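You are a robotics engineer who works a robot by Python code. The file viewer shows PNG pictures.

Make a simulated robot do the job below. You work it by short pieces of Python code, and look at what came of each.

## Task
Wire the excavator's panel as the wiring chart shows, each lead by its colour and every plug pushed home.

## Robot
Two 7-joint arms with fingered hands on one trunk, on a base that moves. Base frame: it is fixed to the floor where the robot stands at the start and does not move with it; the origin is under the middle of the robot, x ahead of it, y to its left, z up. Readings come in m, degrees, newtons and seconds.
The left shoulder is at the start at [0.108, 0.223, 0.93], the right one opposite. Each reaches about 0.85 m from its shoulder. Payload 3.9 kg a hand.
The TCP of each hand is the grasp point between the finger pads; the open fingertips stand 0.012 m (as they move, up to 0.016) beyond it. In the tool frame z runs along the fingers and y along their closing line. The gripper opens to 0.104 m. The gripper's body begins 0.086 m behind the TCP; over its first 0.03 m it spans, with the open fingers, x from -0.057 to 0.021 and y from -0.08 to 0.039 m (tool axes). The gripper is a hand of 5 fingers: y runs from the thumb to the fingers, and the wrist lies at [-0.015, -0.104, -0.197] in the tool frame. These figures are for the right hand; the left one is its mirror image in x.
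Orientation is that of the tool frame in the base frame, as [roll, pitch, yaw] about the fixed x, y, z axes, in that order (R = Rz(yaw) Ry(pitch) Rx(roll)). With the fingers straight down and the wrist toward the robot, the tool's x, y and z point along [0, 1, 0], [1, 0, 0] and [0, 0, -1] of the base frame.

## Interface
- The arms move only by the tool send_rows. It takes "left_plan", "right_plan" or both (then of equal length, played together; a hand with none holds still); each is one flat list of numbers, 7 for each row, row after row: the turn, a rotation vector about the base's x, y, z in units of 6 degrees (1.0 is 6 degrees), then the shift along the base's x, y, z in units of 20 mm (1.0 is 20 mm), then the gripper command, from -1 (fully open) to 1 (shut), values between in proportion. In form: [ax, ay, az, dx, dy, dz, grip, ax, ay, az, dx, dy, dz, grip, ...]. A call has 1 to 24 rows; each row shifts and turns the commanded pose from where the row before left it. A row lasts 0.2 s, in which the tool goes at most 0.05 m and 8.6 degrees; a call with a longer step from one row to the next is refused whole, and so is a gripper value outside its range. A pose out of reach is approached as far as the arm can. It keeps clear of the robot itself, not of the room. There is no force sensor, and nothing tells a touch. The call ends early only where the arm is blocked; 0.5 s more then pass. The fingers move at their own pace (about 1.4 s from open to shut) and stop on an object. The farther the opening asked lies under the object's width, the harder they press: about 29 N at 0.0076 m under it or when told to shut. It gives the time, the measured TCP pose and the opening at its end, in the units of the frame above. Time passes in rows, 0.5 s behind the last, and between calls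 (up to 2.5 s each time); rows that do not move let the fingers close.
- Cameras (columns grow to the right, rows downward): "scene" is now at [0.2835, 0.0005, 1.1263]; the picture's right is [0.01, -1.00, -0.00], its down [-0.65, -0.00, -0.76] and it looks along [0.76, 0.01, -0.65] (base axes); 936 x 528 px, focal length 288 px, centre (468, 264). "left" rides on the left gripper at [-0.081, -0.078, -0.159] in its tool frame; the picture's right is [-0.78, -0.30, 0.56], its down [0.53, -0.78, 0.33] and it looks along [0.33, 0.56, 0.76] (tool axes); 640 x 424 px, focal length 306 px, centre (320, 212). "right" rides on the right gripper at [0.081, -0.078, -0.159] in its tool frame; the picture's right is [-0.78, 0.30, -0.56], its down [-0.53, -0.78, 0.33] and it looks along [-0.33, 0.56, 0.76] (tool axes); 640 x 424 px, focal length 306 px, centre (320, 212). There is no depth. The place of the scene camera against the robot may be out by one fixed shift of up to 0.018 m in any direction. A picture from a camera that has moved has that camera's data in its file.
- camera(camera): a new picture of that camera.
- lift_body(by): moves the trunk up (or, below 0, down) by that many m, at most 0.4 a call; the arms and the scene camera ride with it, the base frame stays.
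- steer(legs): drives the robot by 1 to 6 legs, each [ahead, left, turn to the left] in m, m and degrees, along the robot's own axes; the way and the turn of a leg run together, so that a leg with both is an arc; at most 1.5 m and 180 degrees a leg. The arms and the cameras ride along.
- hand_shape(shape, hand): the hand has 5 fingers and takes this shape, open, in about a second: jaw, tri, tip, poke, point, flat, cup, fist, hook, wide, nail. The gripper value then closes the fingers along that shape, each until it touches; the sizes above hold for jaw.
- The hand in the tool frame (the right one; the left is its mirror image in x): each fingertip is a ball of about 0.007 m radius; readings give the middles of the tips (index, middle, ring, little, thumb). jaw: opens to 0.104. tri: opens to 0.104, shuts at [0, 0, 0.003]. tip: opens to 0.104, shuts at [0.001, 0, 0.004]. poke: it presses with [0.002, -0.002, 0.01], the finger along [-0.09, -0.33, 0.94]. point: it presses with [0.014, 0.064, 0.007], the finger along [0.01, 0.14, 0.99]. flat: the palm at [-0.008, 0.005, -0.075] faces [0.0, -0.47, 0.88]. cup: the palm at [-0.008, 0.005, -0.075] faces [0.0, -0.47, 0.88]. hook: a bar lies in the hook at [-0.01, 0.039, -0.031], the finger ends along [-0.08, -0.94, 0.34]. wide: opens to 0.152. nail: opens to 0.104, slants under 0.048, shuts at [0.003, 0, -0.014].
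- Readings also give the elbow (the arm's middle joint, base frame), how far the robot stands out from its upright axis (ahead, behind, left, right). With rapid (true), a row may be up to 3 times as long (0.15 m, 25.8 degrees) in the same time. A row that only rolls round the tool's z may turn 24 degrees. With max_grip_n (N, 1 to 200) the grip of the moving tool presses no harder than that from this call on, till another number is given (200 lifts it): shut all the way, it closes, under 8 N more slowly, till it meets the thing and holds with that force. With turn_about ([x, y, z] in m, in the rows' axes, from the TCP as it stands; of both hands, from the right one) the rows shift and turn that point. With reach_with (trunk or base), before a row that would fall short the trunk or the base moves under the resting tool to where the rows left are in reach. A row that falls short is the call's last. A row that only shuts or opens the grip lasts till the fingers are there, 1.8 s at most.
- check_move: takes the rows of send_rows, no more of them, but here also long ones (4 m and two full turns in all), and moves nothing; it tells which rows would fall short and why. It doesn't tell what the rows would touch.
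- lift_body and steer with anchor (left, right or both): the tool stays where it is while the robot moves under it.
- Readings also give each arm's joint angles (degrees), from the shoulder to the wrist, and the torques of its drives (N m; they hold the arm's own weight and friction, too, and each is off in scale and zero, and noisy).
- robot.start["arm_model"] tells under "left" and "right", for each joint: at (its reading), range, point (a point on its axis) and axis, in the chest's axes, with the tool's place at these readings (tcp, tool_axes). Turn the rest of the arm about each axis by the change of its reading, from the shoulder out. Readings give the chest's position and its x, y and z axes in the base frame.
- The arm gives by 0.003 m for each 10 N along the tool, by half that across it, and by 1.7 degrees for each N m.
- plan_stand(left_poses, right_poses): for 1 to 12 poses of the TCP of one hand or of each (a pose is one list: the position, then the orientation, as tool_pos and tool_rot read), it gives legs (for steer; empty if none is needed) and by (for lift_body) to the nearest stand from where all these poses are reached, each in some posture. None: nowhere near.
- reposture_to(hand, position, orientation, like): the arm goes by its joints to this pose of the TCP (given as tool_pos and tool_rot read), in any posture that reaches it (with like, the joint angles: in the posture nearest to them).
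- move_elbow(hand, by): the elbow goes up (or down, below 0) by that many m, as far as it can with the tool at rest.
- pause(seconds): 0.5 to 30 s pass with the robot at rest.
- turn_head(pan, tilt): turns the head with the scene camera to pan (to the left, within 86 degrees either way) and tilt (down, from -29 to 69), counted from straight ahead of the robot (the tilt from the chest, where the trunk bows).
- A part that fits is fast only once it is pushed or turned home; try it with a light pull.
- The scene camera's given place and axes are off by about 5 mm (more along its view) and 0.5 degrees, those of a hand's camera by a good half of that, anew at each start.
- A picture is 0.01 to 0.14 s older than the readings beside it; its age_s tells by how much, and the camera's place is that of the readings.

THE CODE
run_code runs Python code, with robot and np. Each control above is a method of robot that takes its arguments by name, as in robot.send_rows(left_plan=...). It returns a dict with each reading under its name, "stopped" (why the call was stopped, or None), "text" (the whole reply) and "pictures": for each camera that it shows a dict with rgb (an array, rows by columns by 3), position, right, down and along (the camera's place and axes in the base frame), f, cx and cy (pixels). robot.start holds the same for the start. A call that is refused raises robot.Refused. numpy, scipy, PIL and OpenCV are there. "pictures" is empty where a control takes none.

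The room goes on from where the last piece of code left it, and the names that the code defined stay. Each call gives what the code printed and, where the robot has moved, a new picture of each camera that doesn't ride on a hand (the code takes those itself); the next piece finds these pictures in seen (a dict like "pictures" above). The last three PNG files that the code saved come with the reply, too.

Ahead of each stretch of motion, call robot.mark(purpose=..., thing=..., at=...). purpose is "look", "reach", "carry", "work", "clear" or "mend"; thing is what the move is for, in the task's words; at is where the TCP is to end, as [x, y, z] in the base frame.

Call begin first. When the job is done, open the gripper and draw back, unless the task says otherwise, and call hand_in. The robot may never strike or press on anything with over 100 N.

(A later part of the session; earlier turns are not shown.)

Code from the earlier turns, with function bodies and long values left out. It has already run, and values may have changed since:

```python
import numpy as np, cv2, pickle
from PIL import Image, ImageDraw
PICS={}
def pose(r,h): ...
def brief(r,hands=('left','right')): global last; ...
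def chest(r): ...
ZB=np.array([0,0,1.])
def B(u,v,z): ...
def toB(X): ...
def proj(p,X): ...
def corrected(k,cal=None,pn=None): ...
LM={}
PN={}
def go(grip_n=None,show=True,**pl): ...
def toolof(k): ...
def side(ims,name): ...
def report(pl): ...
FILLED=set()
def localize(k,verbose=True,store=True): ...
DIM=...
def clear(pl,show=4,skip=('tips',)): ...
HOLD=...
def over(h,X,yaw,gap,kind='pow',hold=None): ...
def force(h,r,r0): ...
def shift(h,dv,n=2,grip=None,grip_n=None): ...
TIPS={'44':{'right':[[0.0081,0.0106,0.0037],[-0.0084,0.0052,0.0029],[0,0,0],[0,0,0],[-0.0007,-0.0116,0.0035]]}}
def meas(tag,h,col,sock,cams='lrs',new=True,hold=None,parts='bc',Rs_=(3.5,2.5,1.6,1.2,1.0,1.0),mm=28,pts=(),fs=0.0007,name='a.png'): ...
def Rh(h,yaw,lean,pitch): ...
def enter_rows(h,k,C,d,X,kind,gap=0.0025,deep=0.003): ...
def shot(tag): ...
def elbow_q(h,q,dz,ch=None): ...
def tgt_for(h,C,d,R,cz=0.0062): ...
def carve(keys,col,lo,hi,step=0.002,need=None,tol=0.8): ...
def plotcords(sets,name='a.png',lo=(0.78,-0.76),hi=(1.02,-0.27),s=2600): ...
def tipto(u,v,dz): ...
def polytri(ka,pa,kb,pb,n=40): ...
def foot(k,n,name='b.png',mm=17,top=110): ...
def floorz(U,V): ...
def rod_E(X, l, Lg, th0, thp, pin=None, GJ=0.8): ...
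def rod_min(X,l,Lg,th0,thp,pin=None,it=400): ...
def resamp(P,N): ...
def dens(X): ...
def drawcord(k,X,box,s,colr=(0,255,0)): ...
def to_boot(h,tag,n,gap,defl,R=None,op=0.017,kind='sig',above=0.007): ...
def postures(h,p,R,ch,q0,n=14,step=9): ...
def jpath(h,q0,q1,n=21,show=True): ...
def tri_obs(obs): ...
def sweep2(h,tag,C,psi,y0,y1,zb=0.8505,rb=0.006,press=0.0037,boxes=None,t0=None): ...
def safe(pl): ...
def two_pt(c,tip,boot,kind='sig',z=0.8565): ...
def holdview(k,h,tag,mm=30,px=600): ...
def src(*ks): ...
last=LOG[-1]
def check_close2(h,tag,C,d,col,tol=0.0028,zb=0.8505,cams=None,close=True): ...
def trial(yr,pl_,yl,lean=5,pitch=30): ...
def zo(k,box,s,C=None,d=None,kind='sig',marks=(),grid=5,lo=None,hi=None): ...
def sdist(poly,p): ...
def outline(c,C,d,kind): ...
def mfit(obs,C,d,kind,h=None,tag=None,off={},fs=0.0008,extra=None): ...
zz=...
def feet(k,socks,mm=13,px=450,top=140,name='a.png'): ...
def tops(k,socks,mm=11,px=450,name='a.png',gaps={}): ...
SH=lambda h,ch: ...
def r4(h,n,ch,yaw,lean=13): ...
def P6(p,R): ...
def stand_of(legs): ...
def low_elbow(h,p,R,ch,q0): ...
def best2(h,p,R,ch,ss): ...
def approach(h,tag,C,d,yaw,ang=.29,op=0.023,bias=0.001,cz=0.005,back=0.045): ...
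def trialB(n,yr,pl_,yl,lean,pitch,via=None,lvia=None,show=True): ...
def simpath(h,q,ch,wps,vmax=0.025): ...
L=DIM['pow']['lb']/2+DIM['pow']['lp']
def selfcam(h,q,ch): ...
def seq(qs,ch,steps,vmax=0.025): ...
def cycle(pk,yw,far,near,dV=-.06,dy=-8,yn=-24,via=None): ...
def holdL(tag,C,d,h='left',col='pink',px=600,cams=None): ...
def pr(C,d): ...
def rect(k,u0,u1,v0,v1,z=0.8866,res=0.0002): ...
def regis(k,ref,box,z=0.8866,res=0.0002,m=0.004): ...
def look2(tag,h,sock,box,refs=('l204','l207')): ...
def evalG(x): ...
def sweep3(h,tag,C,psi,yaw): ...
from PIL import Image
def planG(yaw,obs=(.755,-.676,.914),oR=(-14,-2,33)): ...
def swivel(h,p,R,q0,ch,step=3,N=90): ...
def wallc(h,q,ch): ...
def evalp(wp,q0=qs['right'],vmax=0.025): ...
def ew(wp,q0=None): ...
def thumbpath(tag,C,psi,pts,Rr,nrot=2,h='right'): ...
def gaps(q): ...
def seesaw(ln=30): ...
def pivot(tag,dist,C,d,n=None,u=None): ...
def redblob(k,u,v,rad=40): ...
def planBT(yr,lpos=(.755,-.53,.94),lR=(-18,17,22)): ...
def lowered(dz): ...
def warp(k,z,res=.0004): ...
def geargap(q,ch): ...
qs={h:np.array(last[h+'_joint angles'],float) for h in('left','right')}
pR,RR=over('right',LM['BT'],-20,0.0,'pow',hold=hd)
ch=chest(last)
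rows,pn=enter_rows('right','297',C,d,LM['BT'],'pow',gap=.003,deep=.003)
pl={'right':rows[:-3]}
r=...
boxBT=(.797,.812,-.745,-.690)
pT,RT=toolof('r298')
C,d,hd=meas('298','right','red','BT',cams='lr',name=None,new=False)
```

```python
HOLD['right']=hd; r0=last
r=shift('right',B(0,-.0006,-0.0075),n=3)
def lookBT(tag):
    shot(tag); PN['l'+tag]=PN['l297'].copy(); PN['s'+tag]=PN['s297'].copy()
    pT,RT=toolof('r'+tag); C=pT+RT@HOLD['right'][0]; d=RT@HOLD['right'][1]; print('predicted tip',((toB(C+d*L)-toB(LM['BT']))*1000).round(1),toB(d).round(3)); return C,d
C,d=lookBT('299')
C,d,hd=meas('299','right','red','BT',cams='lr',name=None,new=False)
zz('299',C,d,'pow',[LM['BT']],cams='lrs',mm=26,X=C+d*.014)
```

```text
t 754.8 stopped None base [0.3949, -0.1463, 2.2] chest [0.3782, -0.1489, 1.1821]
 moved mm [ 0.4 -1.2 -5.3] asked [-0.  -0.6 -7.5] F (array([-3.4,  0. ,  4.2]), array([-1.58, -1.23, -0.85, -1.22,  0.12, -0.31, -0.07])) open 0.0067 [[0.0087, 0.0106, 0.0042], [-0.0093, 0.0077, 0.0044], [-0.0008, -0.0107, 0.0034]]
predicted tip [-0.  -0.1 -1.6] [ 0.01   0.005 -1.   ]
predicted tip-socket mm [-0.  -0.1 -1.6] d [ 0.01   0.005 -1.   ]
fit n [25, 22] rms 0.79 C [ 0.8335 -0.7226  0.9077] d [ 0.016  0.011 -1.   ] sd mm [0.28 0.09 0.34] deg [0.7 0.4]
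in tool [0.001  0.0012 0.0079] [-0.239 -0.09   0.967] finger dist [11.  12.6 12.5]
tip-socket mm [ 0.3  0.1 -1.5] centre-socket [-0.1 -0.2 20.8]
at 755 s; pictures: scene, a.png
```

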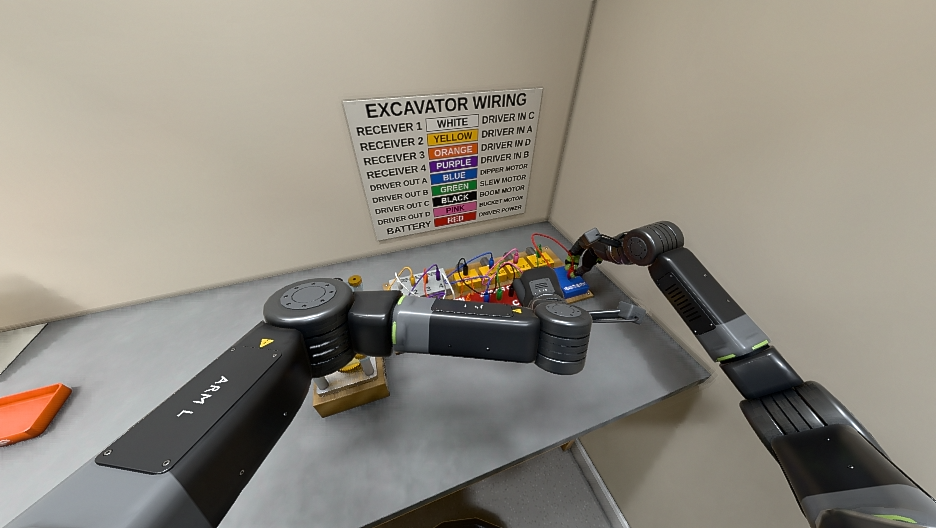

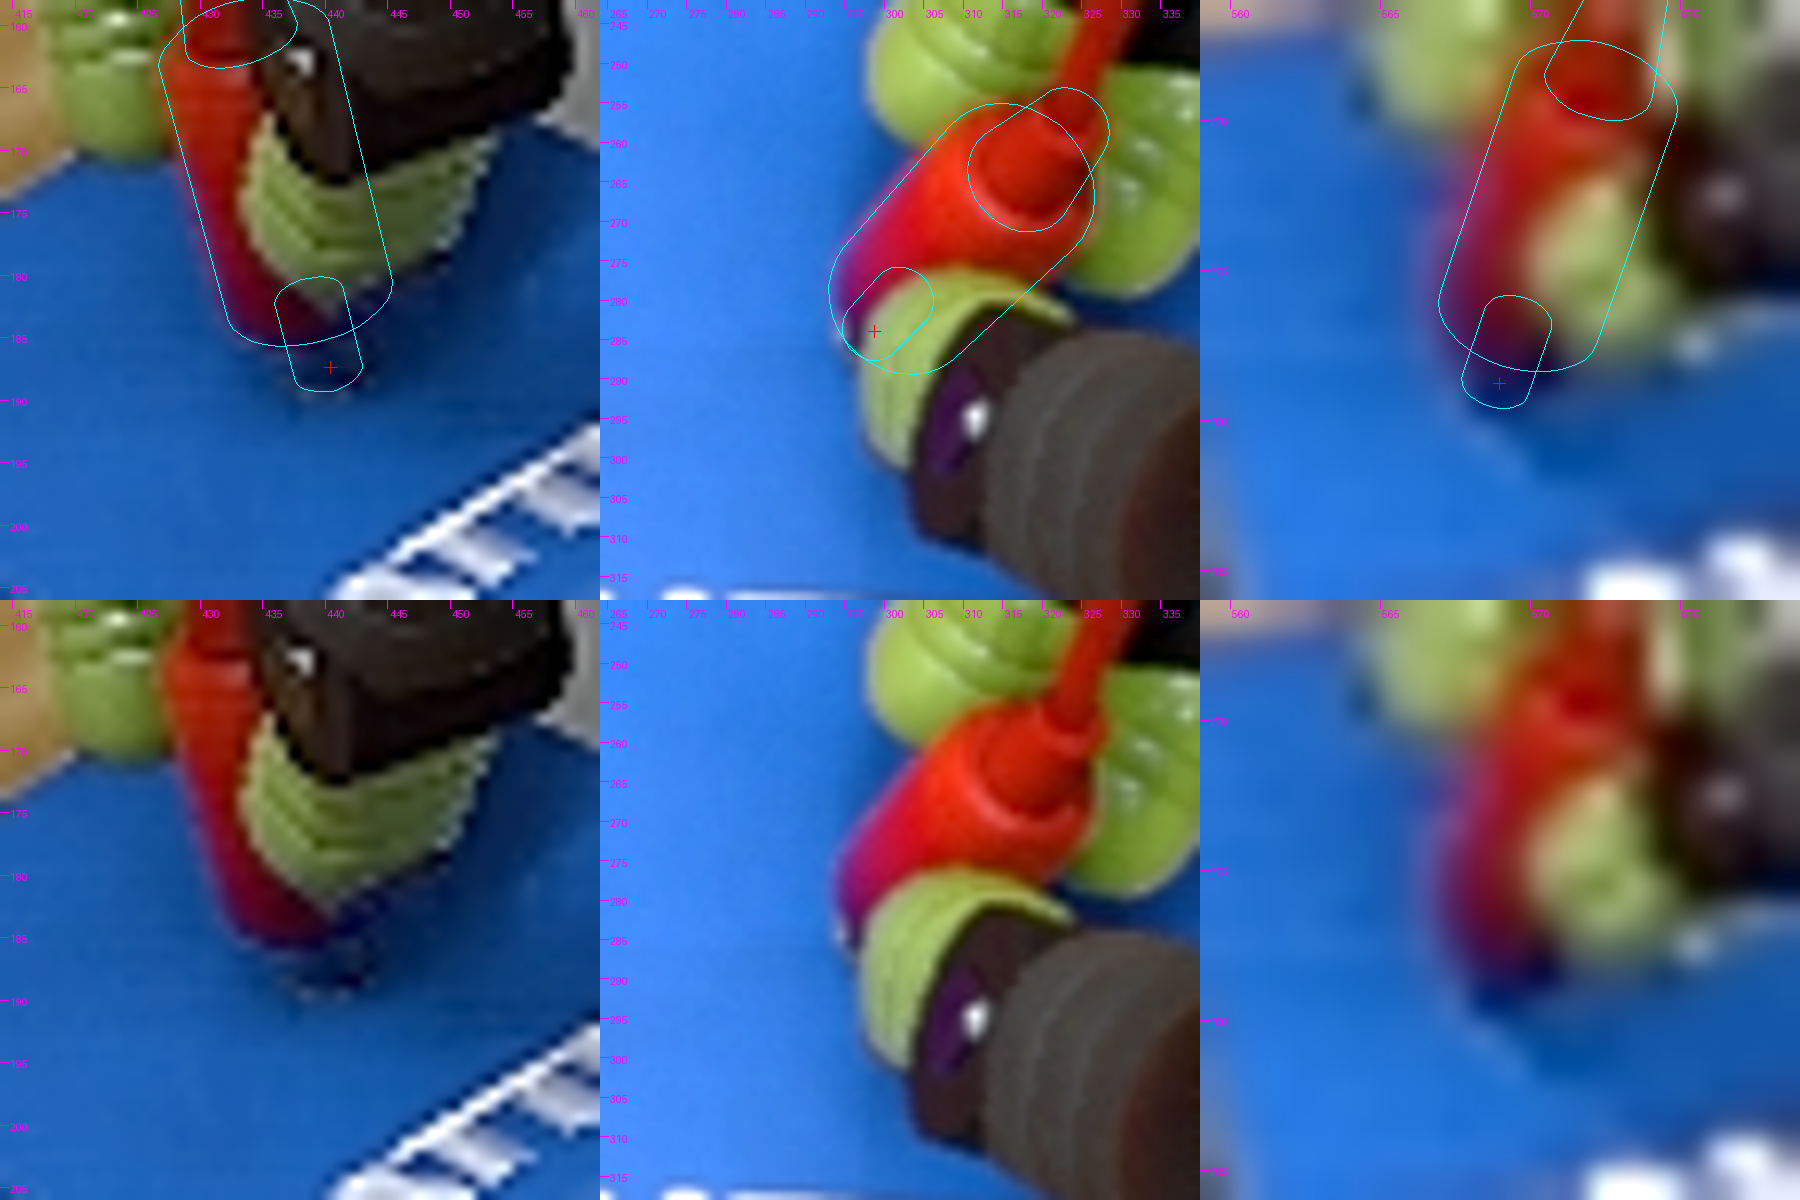

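```python
robot.mark(purpose='work',thing='push red plug home in BATTERY',at=(pose(last,'right')[0]-ZB*0.011).tolist())
r=shift('right',B(0,0,-0.020),n=6,grip_n=12); print(force('right',r,r0)[0])
C,d=lookBT('300')
Cs=LM['BT']+ZB*DIM['pow']['lb']/2
zz('300',Cs,-ZB,'pow',[LM['BT']],cams='lrs',mm=26,X=Cs)
feet('l300',['BT','OD','Slew'],name='b.png')
```

```text
t 756.5 stopped None base [0.3948, -0.1463, 2.2] chest [0.3762, -0.1491, 1.1798]
 moved mm [ -1.   -2.8 -12.9] asked [  0.   0. -20.] F (array([-0.8, -1.6, 10. ]), array([-5.99, -1.71, -3.77, -1.92, -0.12, -0.94, -0.07])) open 0.0038 [[0.0106, 0.0111, 0.0043], [-0.0084, 0.007, 0.0043], [-0.0001, -0.0096, 0.0033]]
[-4.2 -1.5 14.3]
predicted tip [  0.2  -1.5 -15. ] [ 0.019  0.004 -1.   ]
at 756 s; pictures: scene, a.png, b.png
```

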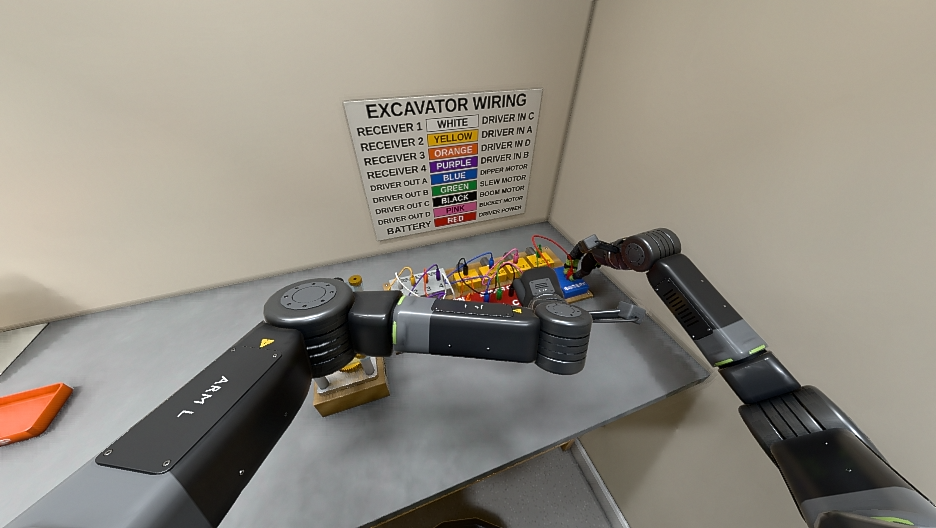

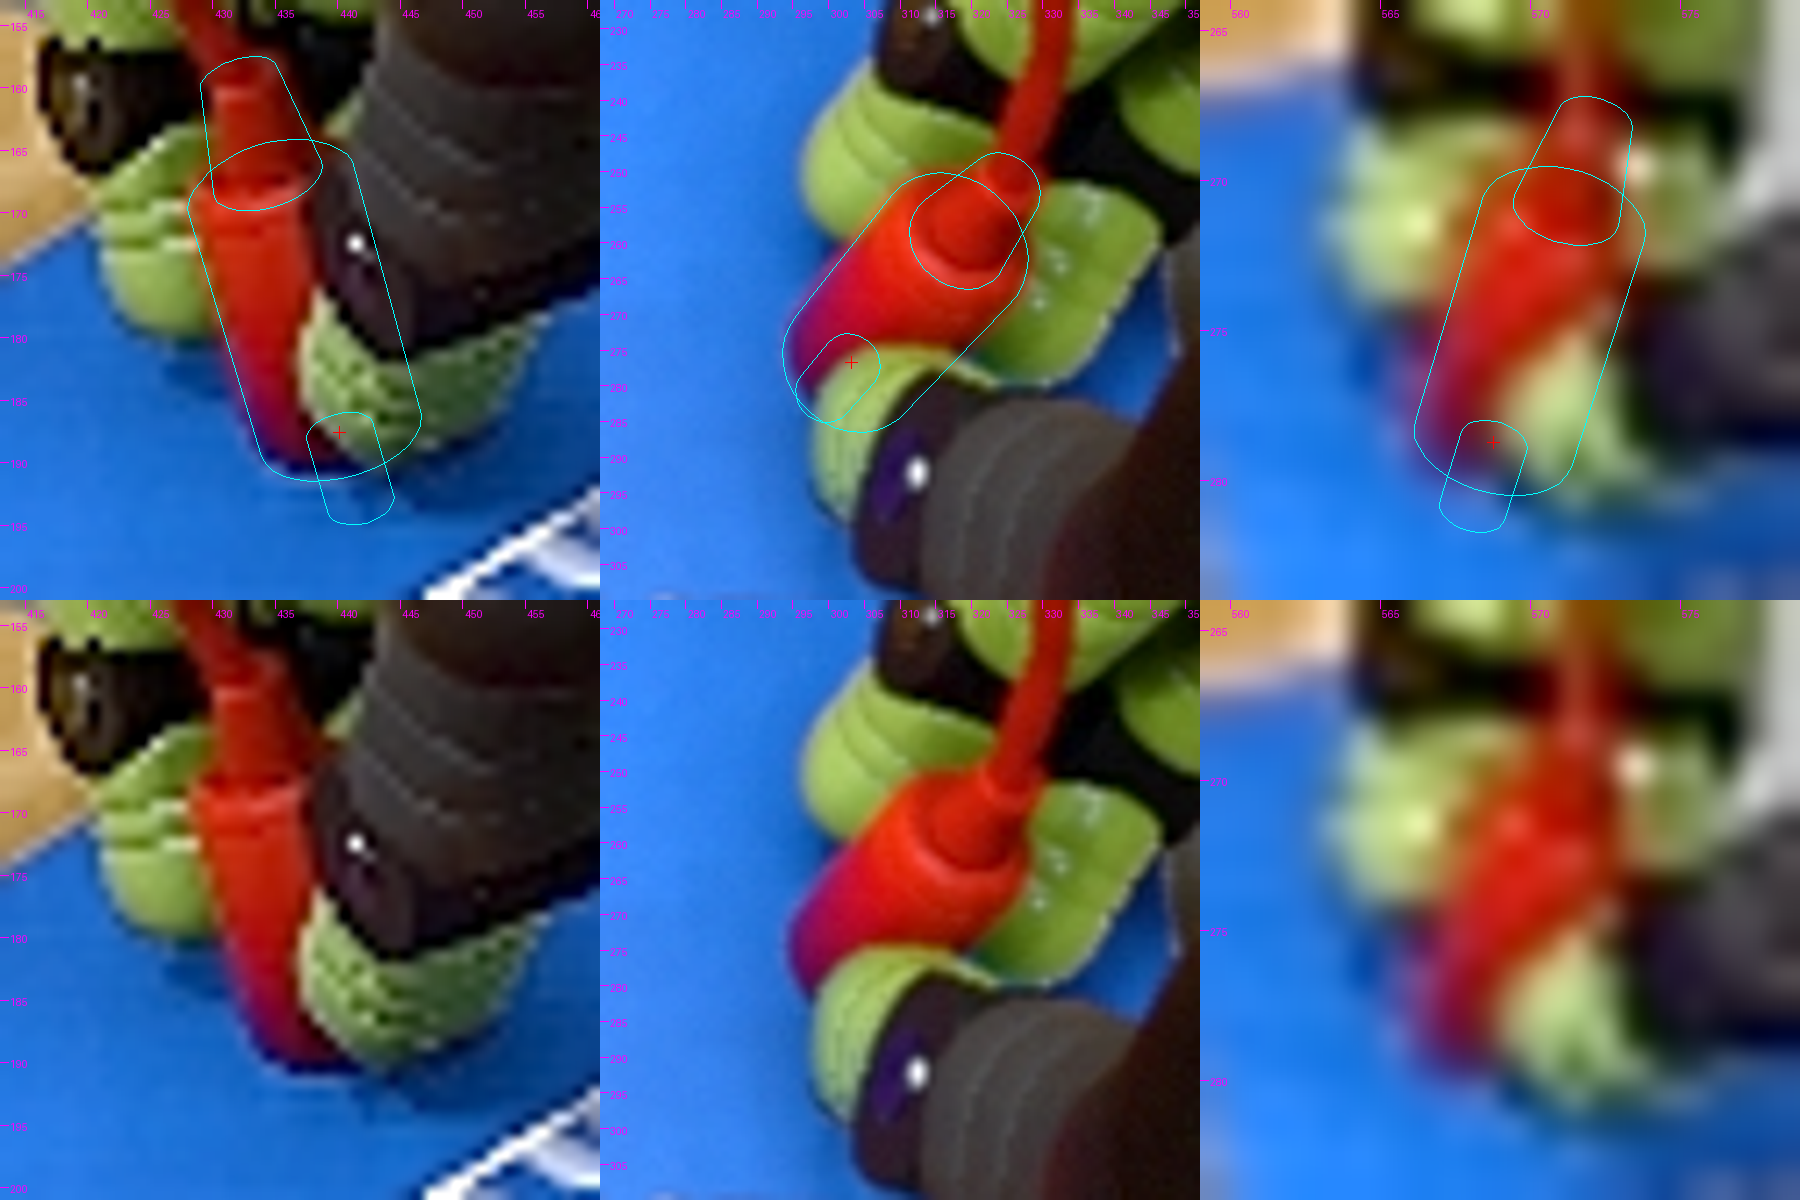

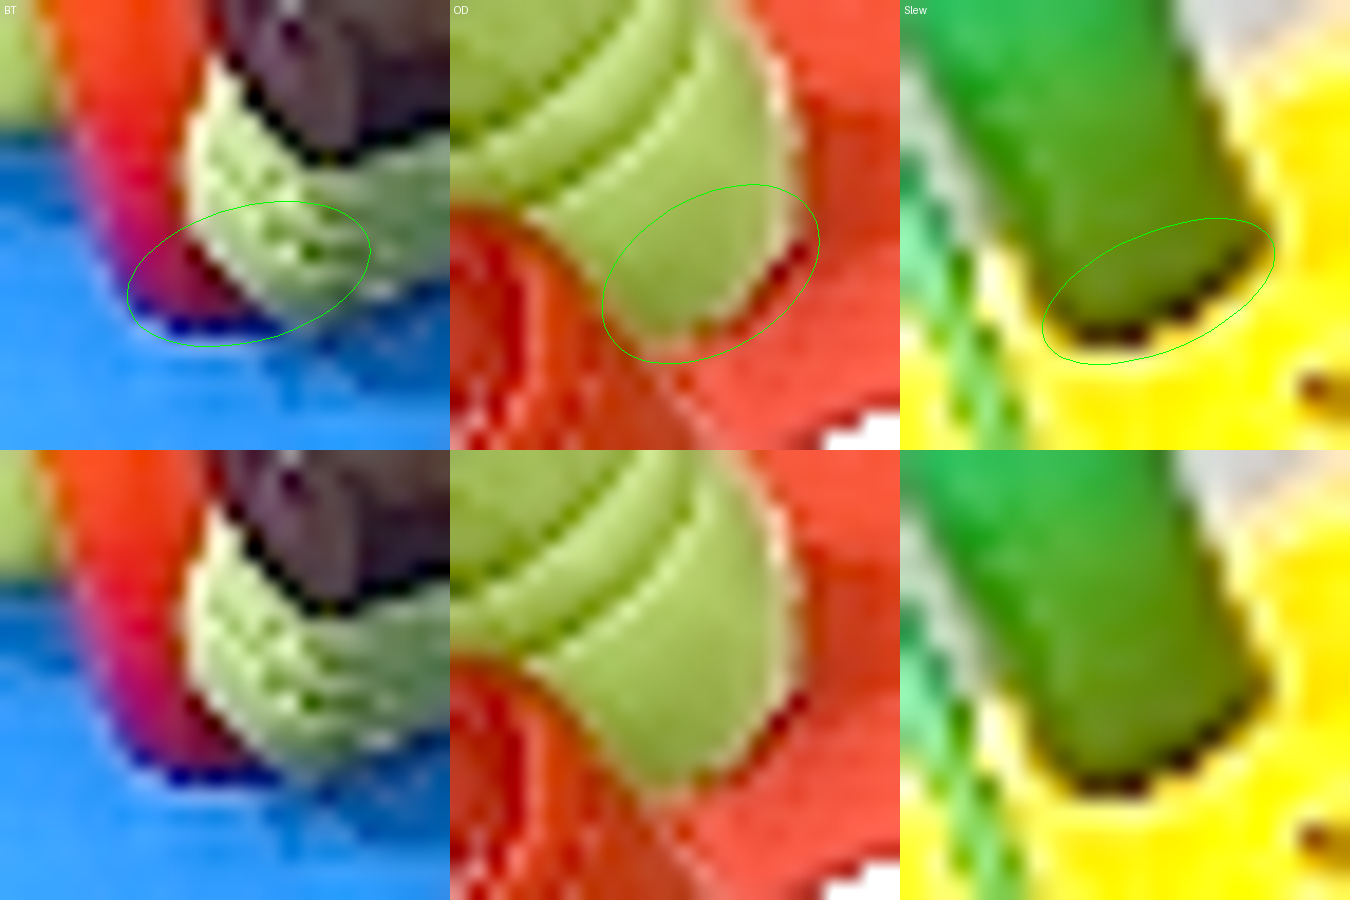

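```python
rows,tgb=to_boot('right','300','BT',0.0,0.008,op=.021,kind='pow',above=.008)
pl={'right':rows}; report(pl); clear(pl)
if safe(pl):
    robot.mark(purpose='work',thing='push red plug home in BATTERY',at=tgb.tolist())
    r=go(**pl); C,d=lookBT('301')
    t,R=toolof('r301'); print('boot in tool',(R.T@(LM['BT']+ZB*(.0265+.008)-t)*1000).round(1),TIPS['301']['right'])
    zz('301',Cs,-ZB,'pow',[LM['BT']],cams='lrs',mm=32,X=Cs+ZB*0.005)
    feet('l301',['BT','Bucket','Slew'],name='b.png')
```

```text
shift [ 1.9  3.2 22.7]
right 4 q [ 43.  43. -25.  88.  49. -66.  26.] elbow end [ 0.4  -0.74  1.01] minV -0.736 minZ 1.0 wrist [ 0.69 -0.74  1.11] err 0.0 margin 49.0
[(0.038, 'r:wallR', 0, 'wrist'), (0.057, 'arms', 0, ('mcp', 'cam')), (0.063, 'r:panel', 0, 'thenar'), (0.065, 'r:pSlew', 0, 'fing')]
safe
t 757.8 stopped None base [0.3949, -0.1463, 2.2] chest [0.3788, -0.1504, 1.1811]
  right [1.0117, -0.4385, 0.9227] [174.2, -14.7, 89.1] open 0.0224 q [42.9, 42.8, -25.1, 87.6, 48.2, -65.9, 26.5] elbow [0.6105, -0.58, 1.0061]
predicted tip [2.3 3.6 6.5] [ 0.009  0.005 -1.   ]
boot in tool [-1.5  0.8  1.5] [[0.0087, 0.0183, 0.0039], [-0.0093, 0.018, 0.0036], [-0.0255, -0.0066, -0.0588], [-0.0357, -0.0084, -0.0649], [-0.0001, -0.0188, 0.0034]]
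at 758 s; pictures: scene, a.png, b.png
```

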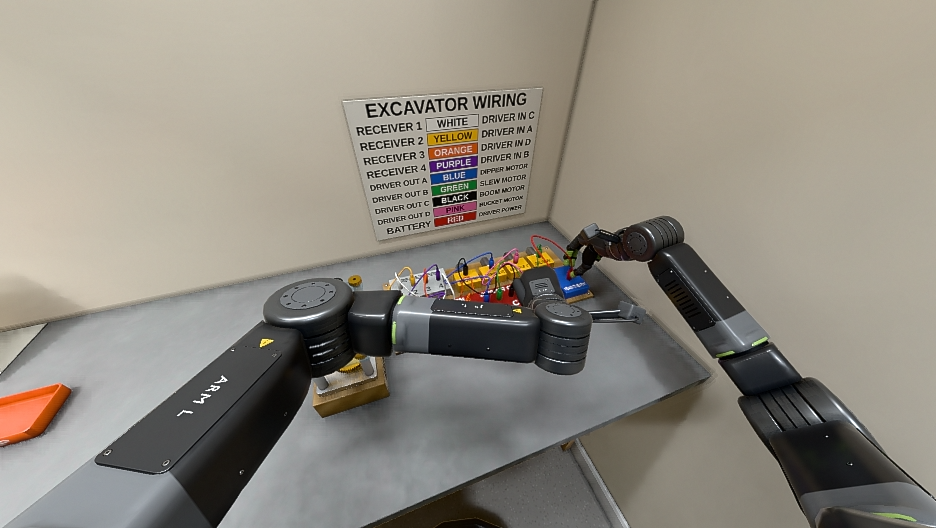

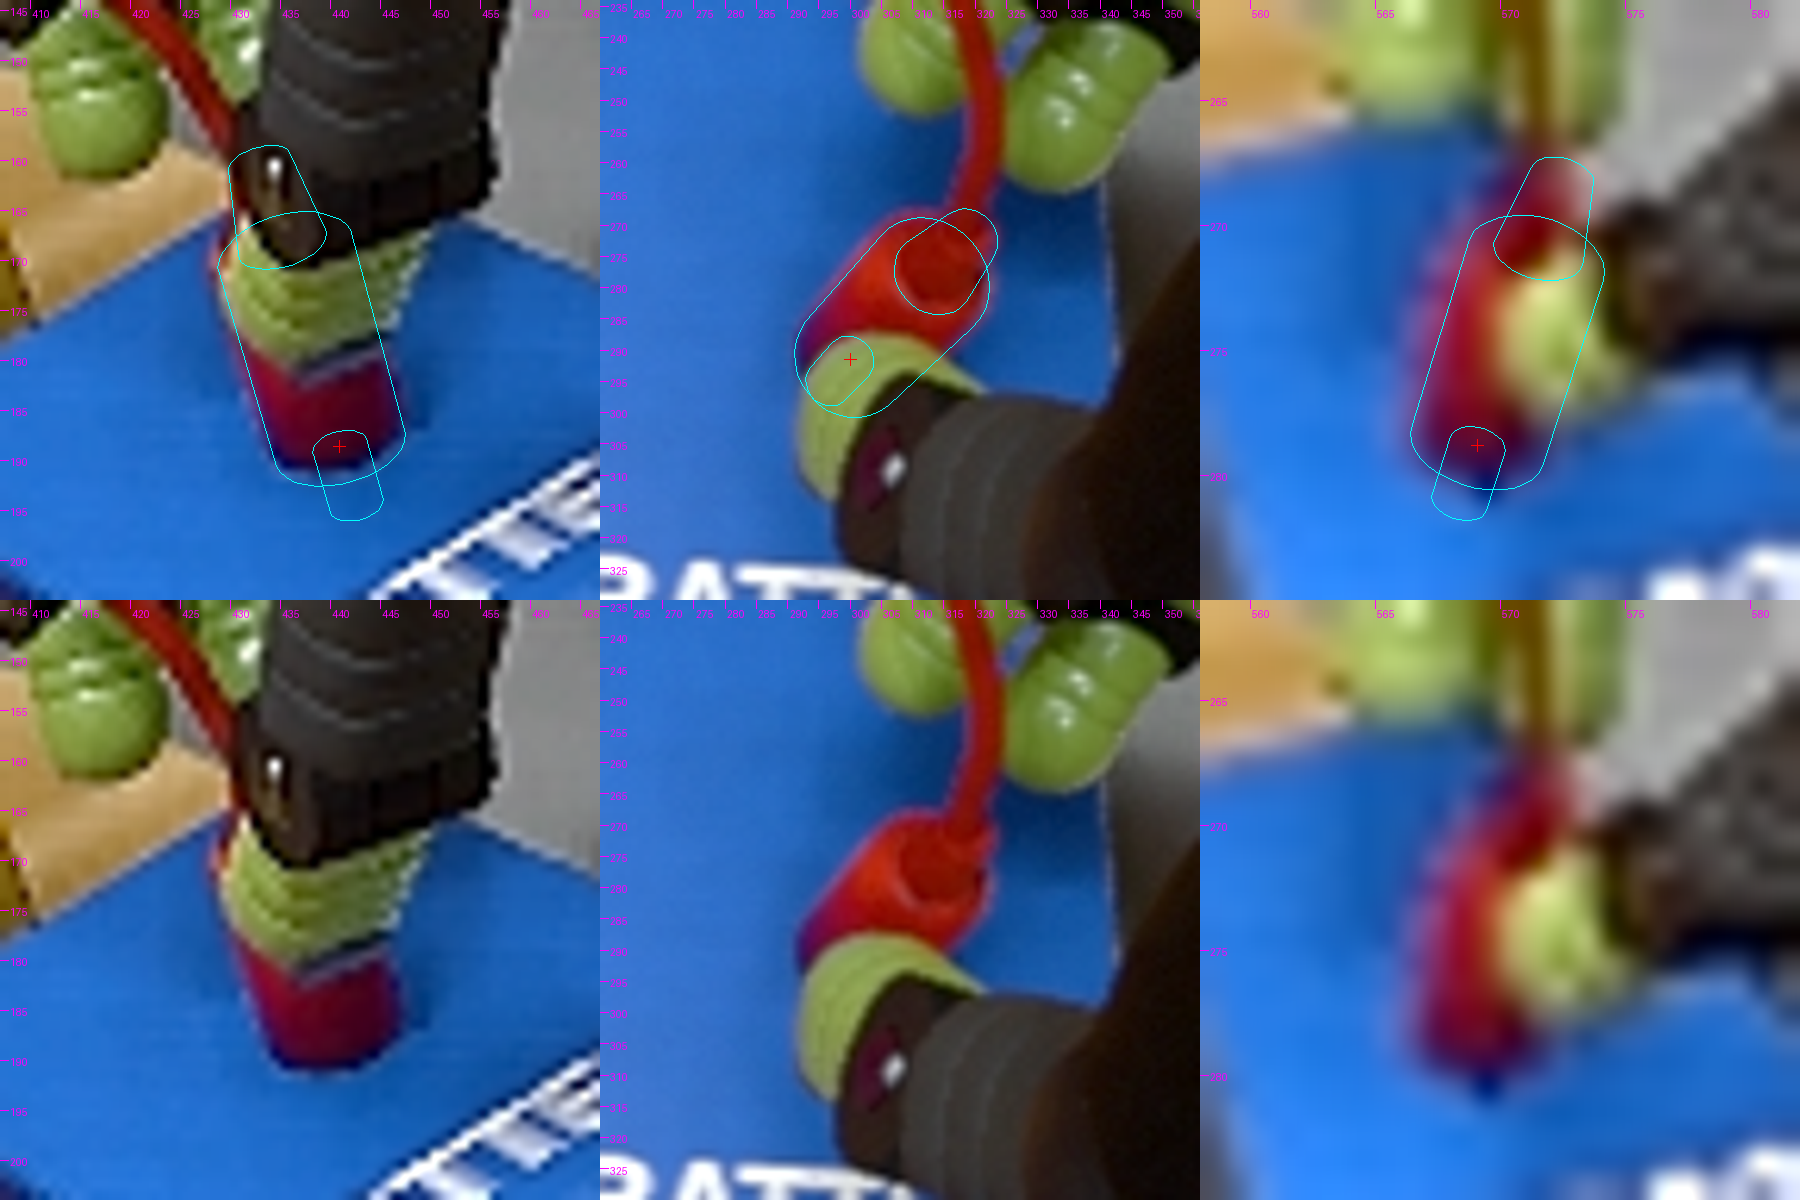

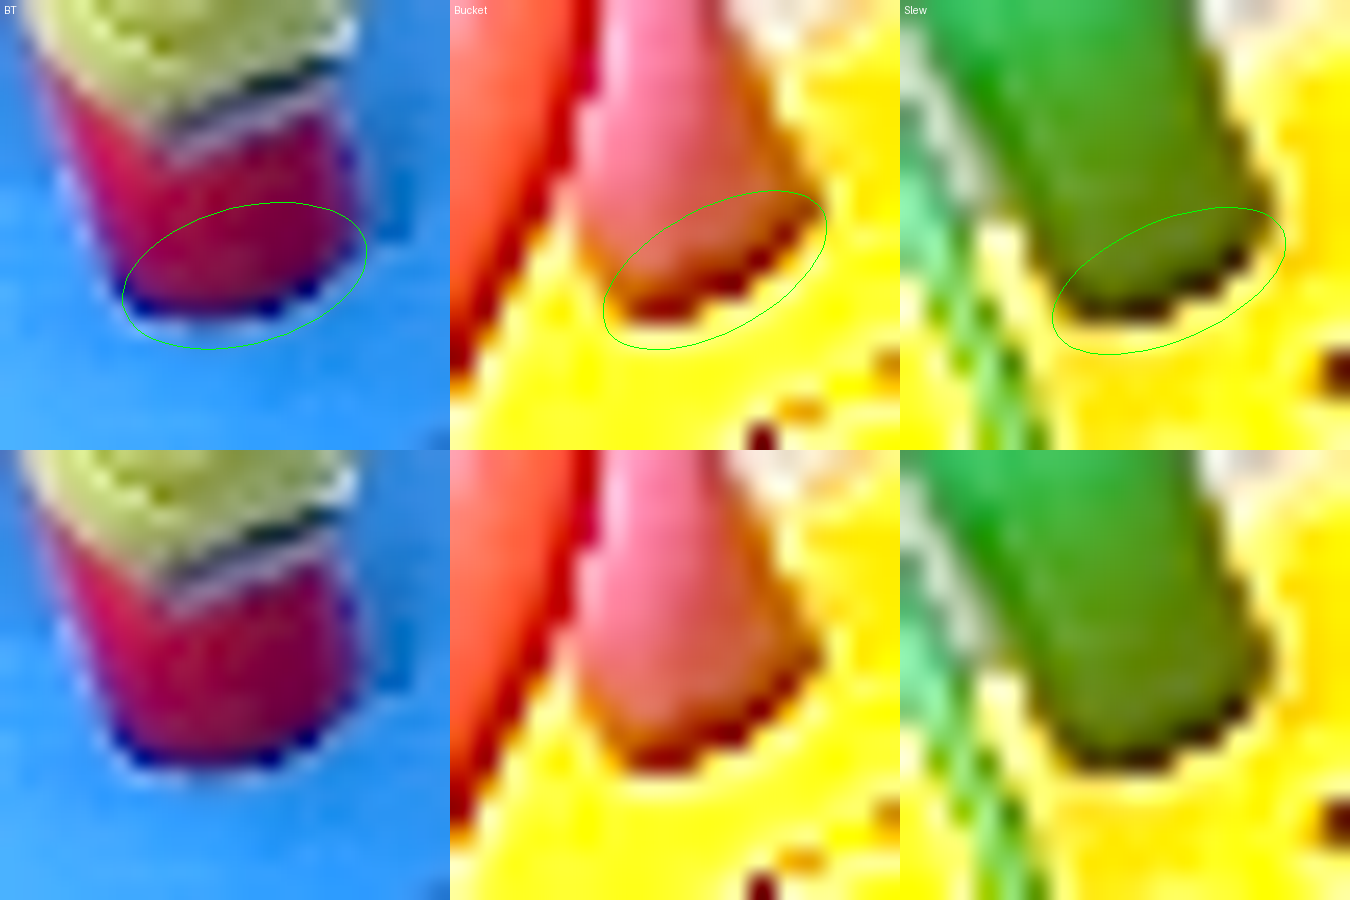

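```python
p,R=pose(last,'right')
robot.mark(purpose='work',thing='red plug into BATTERY',at=(p-ZB*0.016).round(4).tolist())
r0=last
rows=np.zeros((6,7)); rows[:,6]=1; rows[1:,5]=-0.0165/.02/5
r=go(grip_n=8,right=rows)
print((toB(pose(r,'right')[0])-toB(p))*1000, force('right',r,r0), np.array(r['right_fingertips'])[[0,1,4]])
C,d=lookBT('302')
feet('l302',['BT','Bucket','Slew'])
```

```text
t 760.2 stopped None base [0.3948, -0.1463, 2.2] chest [0.3749, -0.1484, 1.1815]
  right [1.0096, -0.4399, 0.9176] [173.5, -15.0, 89.2] open 0.0009 q [42.0, 42.7, -24.9, 86.9, 48.2, -64.2, 25.9] elbow [0.6058, -0.5778, 1.0017]
[-2.4226 -0.708  -5.1   ] (array([-7.1,  2. , 18.6]), array([-8.9 , -1.78, -5.5 , -5.35, -0.65, -1.54, -0.36])) [[ 0.0077  0.0019  0.0034]
 [-0.0093  0.0097  0.0037]
 [ 0.0006 -0.0077  0.0028]]
predicted tip [1.8 3.1 1.3] [ 0.021  0.006 -1.   ]
at 760 s; pictures: scene, a.png
```

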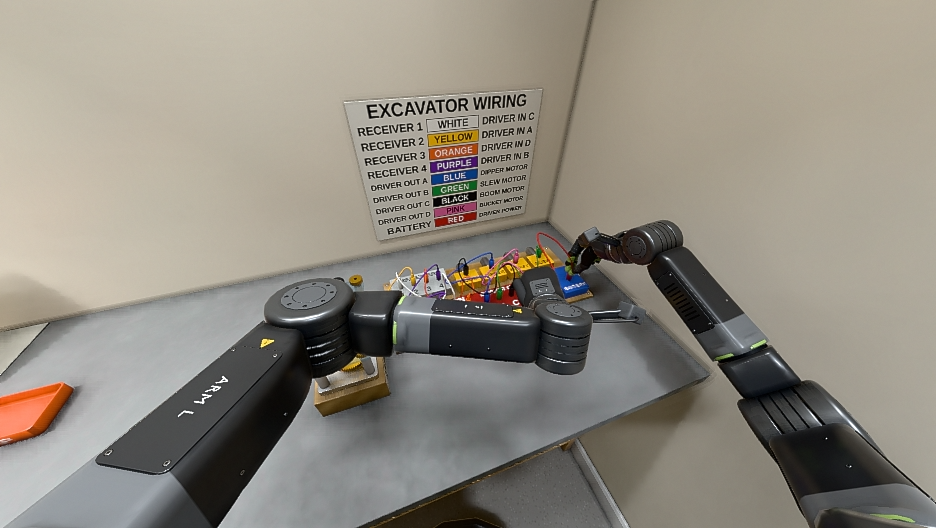

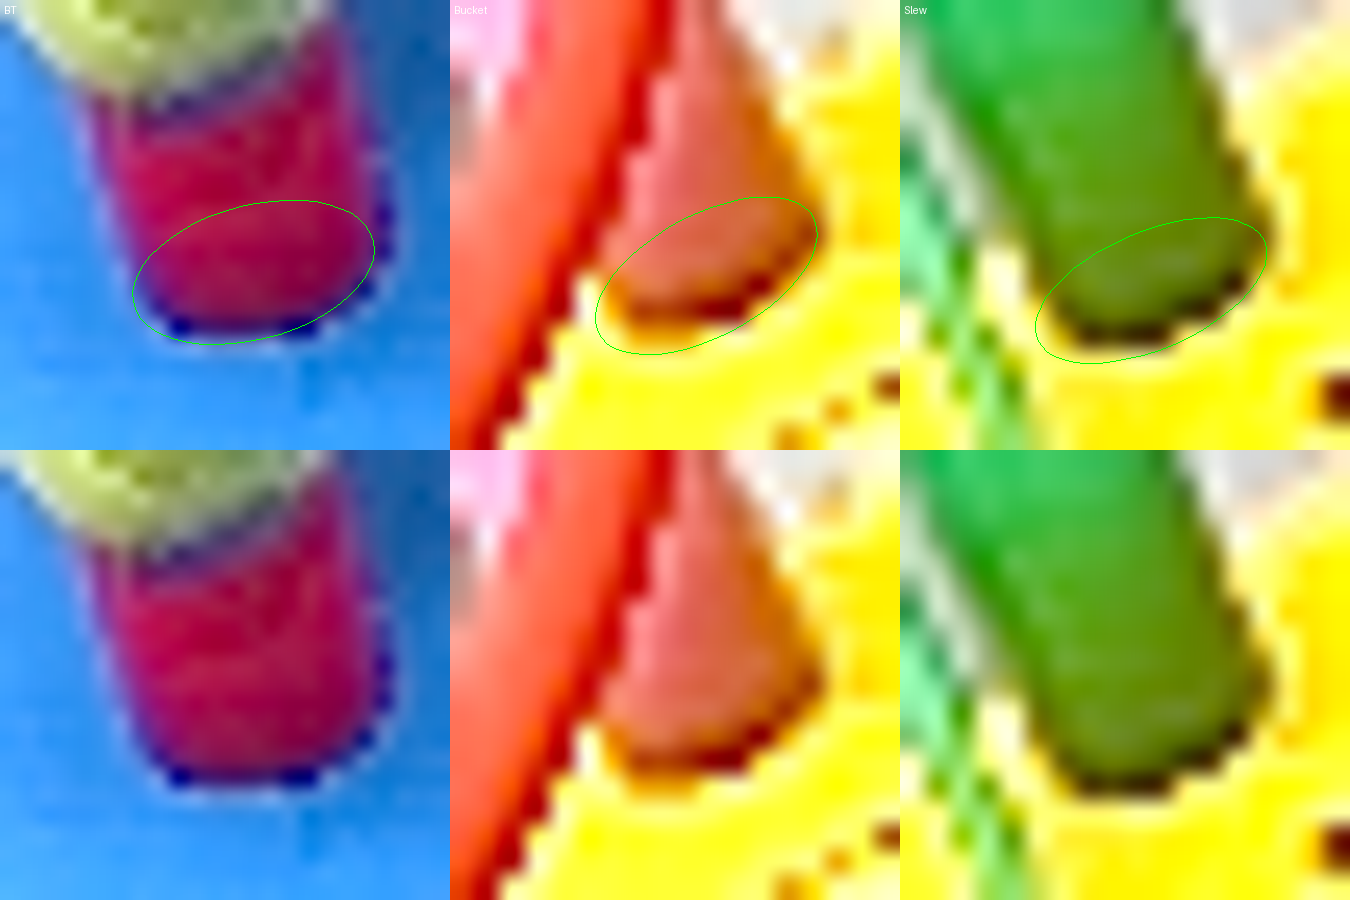

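```python
print([k for k in PICS if k[1:] in('297','298','299','300','301','302')])
ims=[]
for k in ['l299','l300','l301','l302']:
    if k in PICS:
        c=corrected(k) if k in PN else corrected('l302'); u,v=proj(c,LM['BT']+ZB*0.008)
        box=(int(u)-24,int(v)-30,int(u)+24,int(v)+18)
        a=np.array(Image.fromarray(PICS[k]['rgb']).crop(box)).astype(float); a=(np.clip(a/160,0,1)**0.6*255).astype(np.uint8)
        im=Image.fromarray(a).resize((400,400),Image.BICUBIC); d_=ImageDraw.Draw(im); d_.text((4,4),k)
        for y in range(0,400,50): d_.line([(0,y),(12,y)],fill=(255,255,255))
        ims.append(im); print(k,box)
side(ims,'a.png')
Image.fromarray(PICS['l302']['rgb']).resize((1280,848),Image.BICUBIC).save('b.png')
```

```text
['s297', 'l297', 'r297', 's298', 'l298', 'r298', 's299', 'l299', 'r299', 's300', 'l300', 'r300', 's301', 'l301', 'r301', 's302', 'l302', 'r302']
l299 (414, 151, 462, 199)
l300 (414, 151, 462, 199)
l301 (415, 152, 463, 200)
l302 (413, 151, 461, 199)
at 760 s; pictures: a.png, b.png
```

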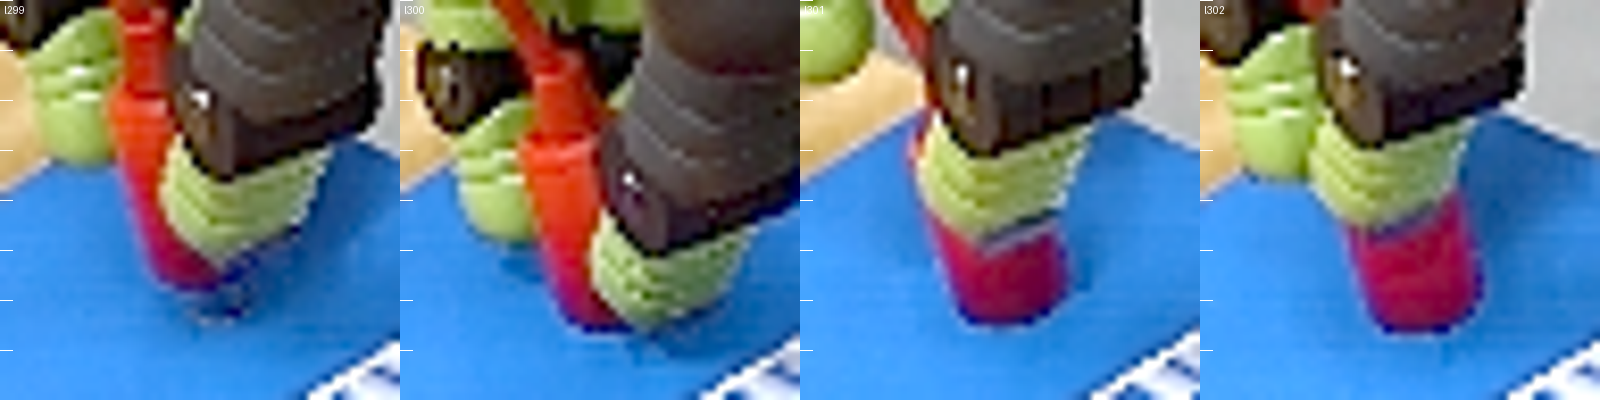

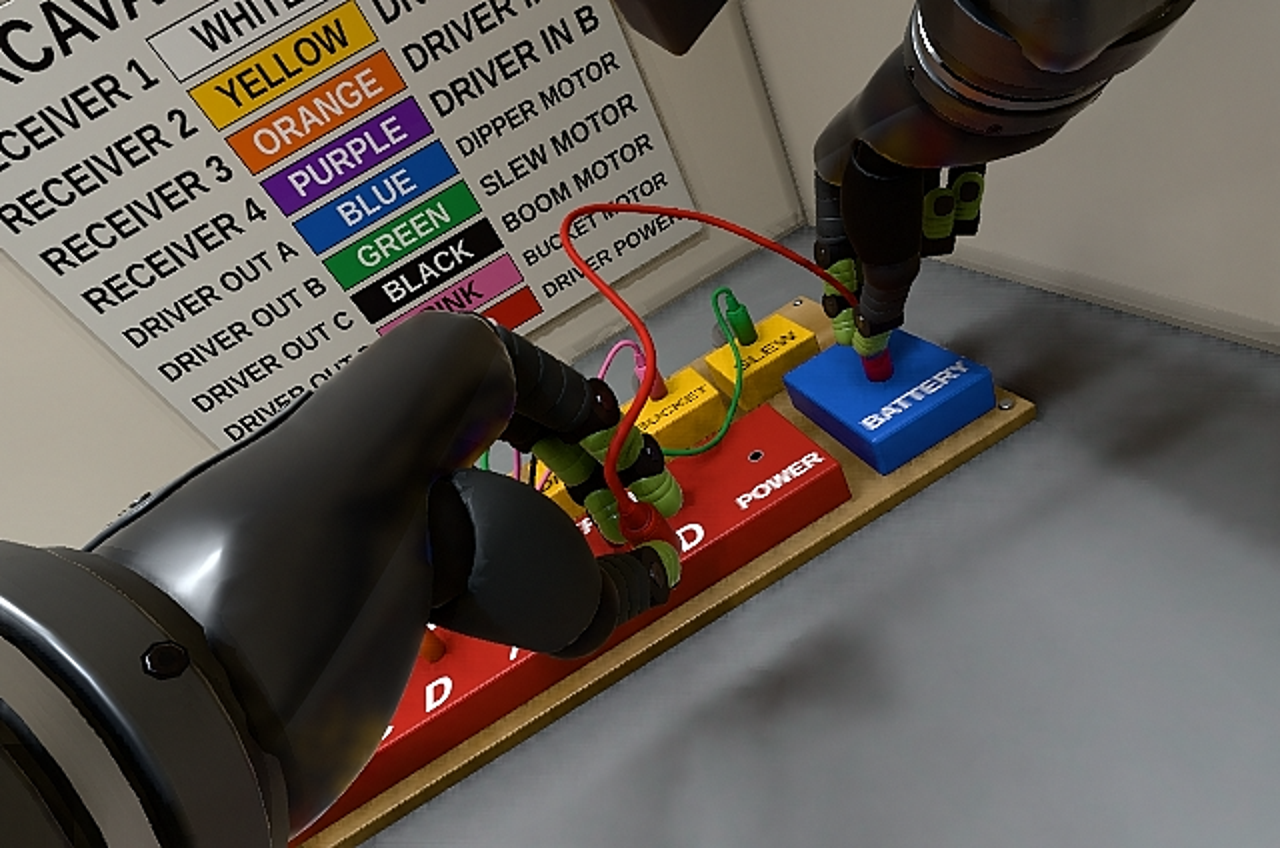

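```python
p,R=pose(last,'right')
robot.mark(purpose='work',thing='red plug in BATTERY, light pull',at=(p+ZB*0.005).round(4).tolist())
r=shift('right',ZB*0.0158,n=4)
print(force('right',r,r0))
C,d=lookBT('303')
ims=[]
for k in ['l300','l302','l303']:
    box=(414,151,462,199)
    a=np.array(Image.fromarray(PICS[k]['rgb']).crop(box)).astype(float); a=(np.clip(a/160,0,1)**0.6*255).astype(np.uint8)
    im=Image.fromarray(a).resize((400,400),Image.BICUBIC); d_=ImageDraw.Draw(im); d_.text((4,4),k); ims.append(im)
side(ims,'a.png')
```

```text
t 762.3 stopped None base [0.3949, -0.1463, 2.2] chest [0.3788, -0.1508, 1.1805]
 moved mm [1.2 0.2 5.5] asked [ 0.   0.  15.8] F (array([  6.7,  -1.5, -20.1]), array([9.91, 2.03, 6.17, 5.55, 0.56, 1.78, 0.38])) open 0.0002 [[0.009, 0.002, 0.0042], [-0.0095, 0.0095, 0.0039], [0.0007, -0.0078, 0.0021]]
(array([-0.6,  0.5, -1.4]), array([ 1.01,  0.25,  0.67,  0.2 , -0.09,  0.24,  0.02]))
predicted tip [4.  3.3 7.3] [ 0.009  0.005 -1.   ]
at 762 s; pictures: scene, a.png
```

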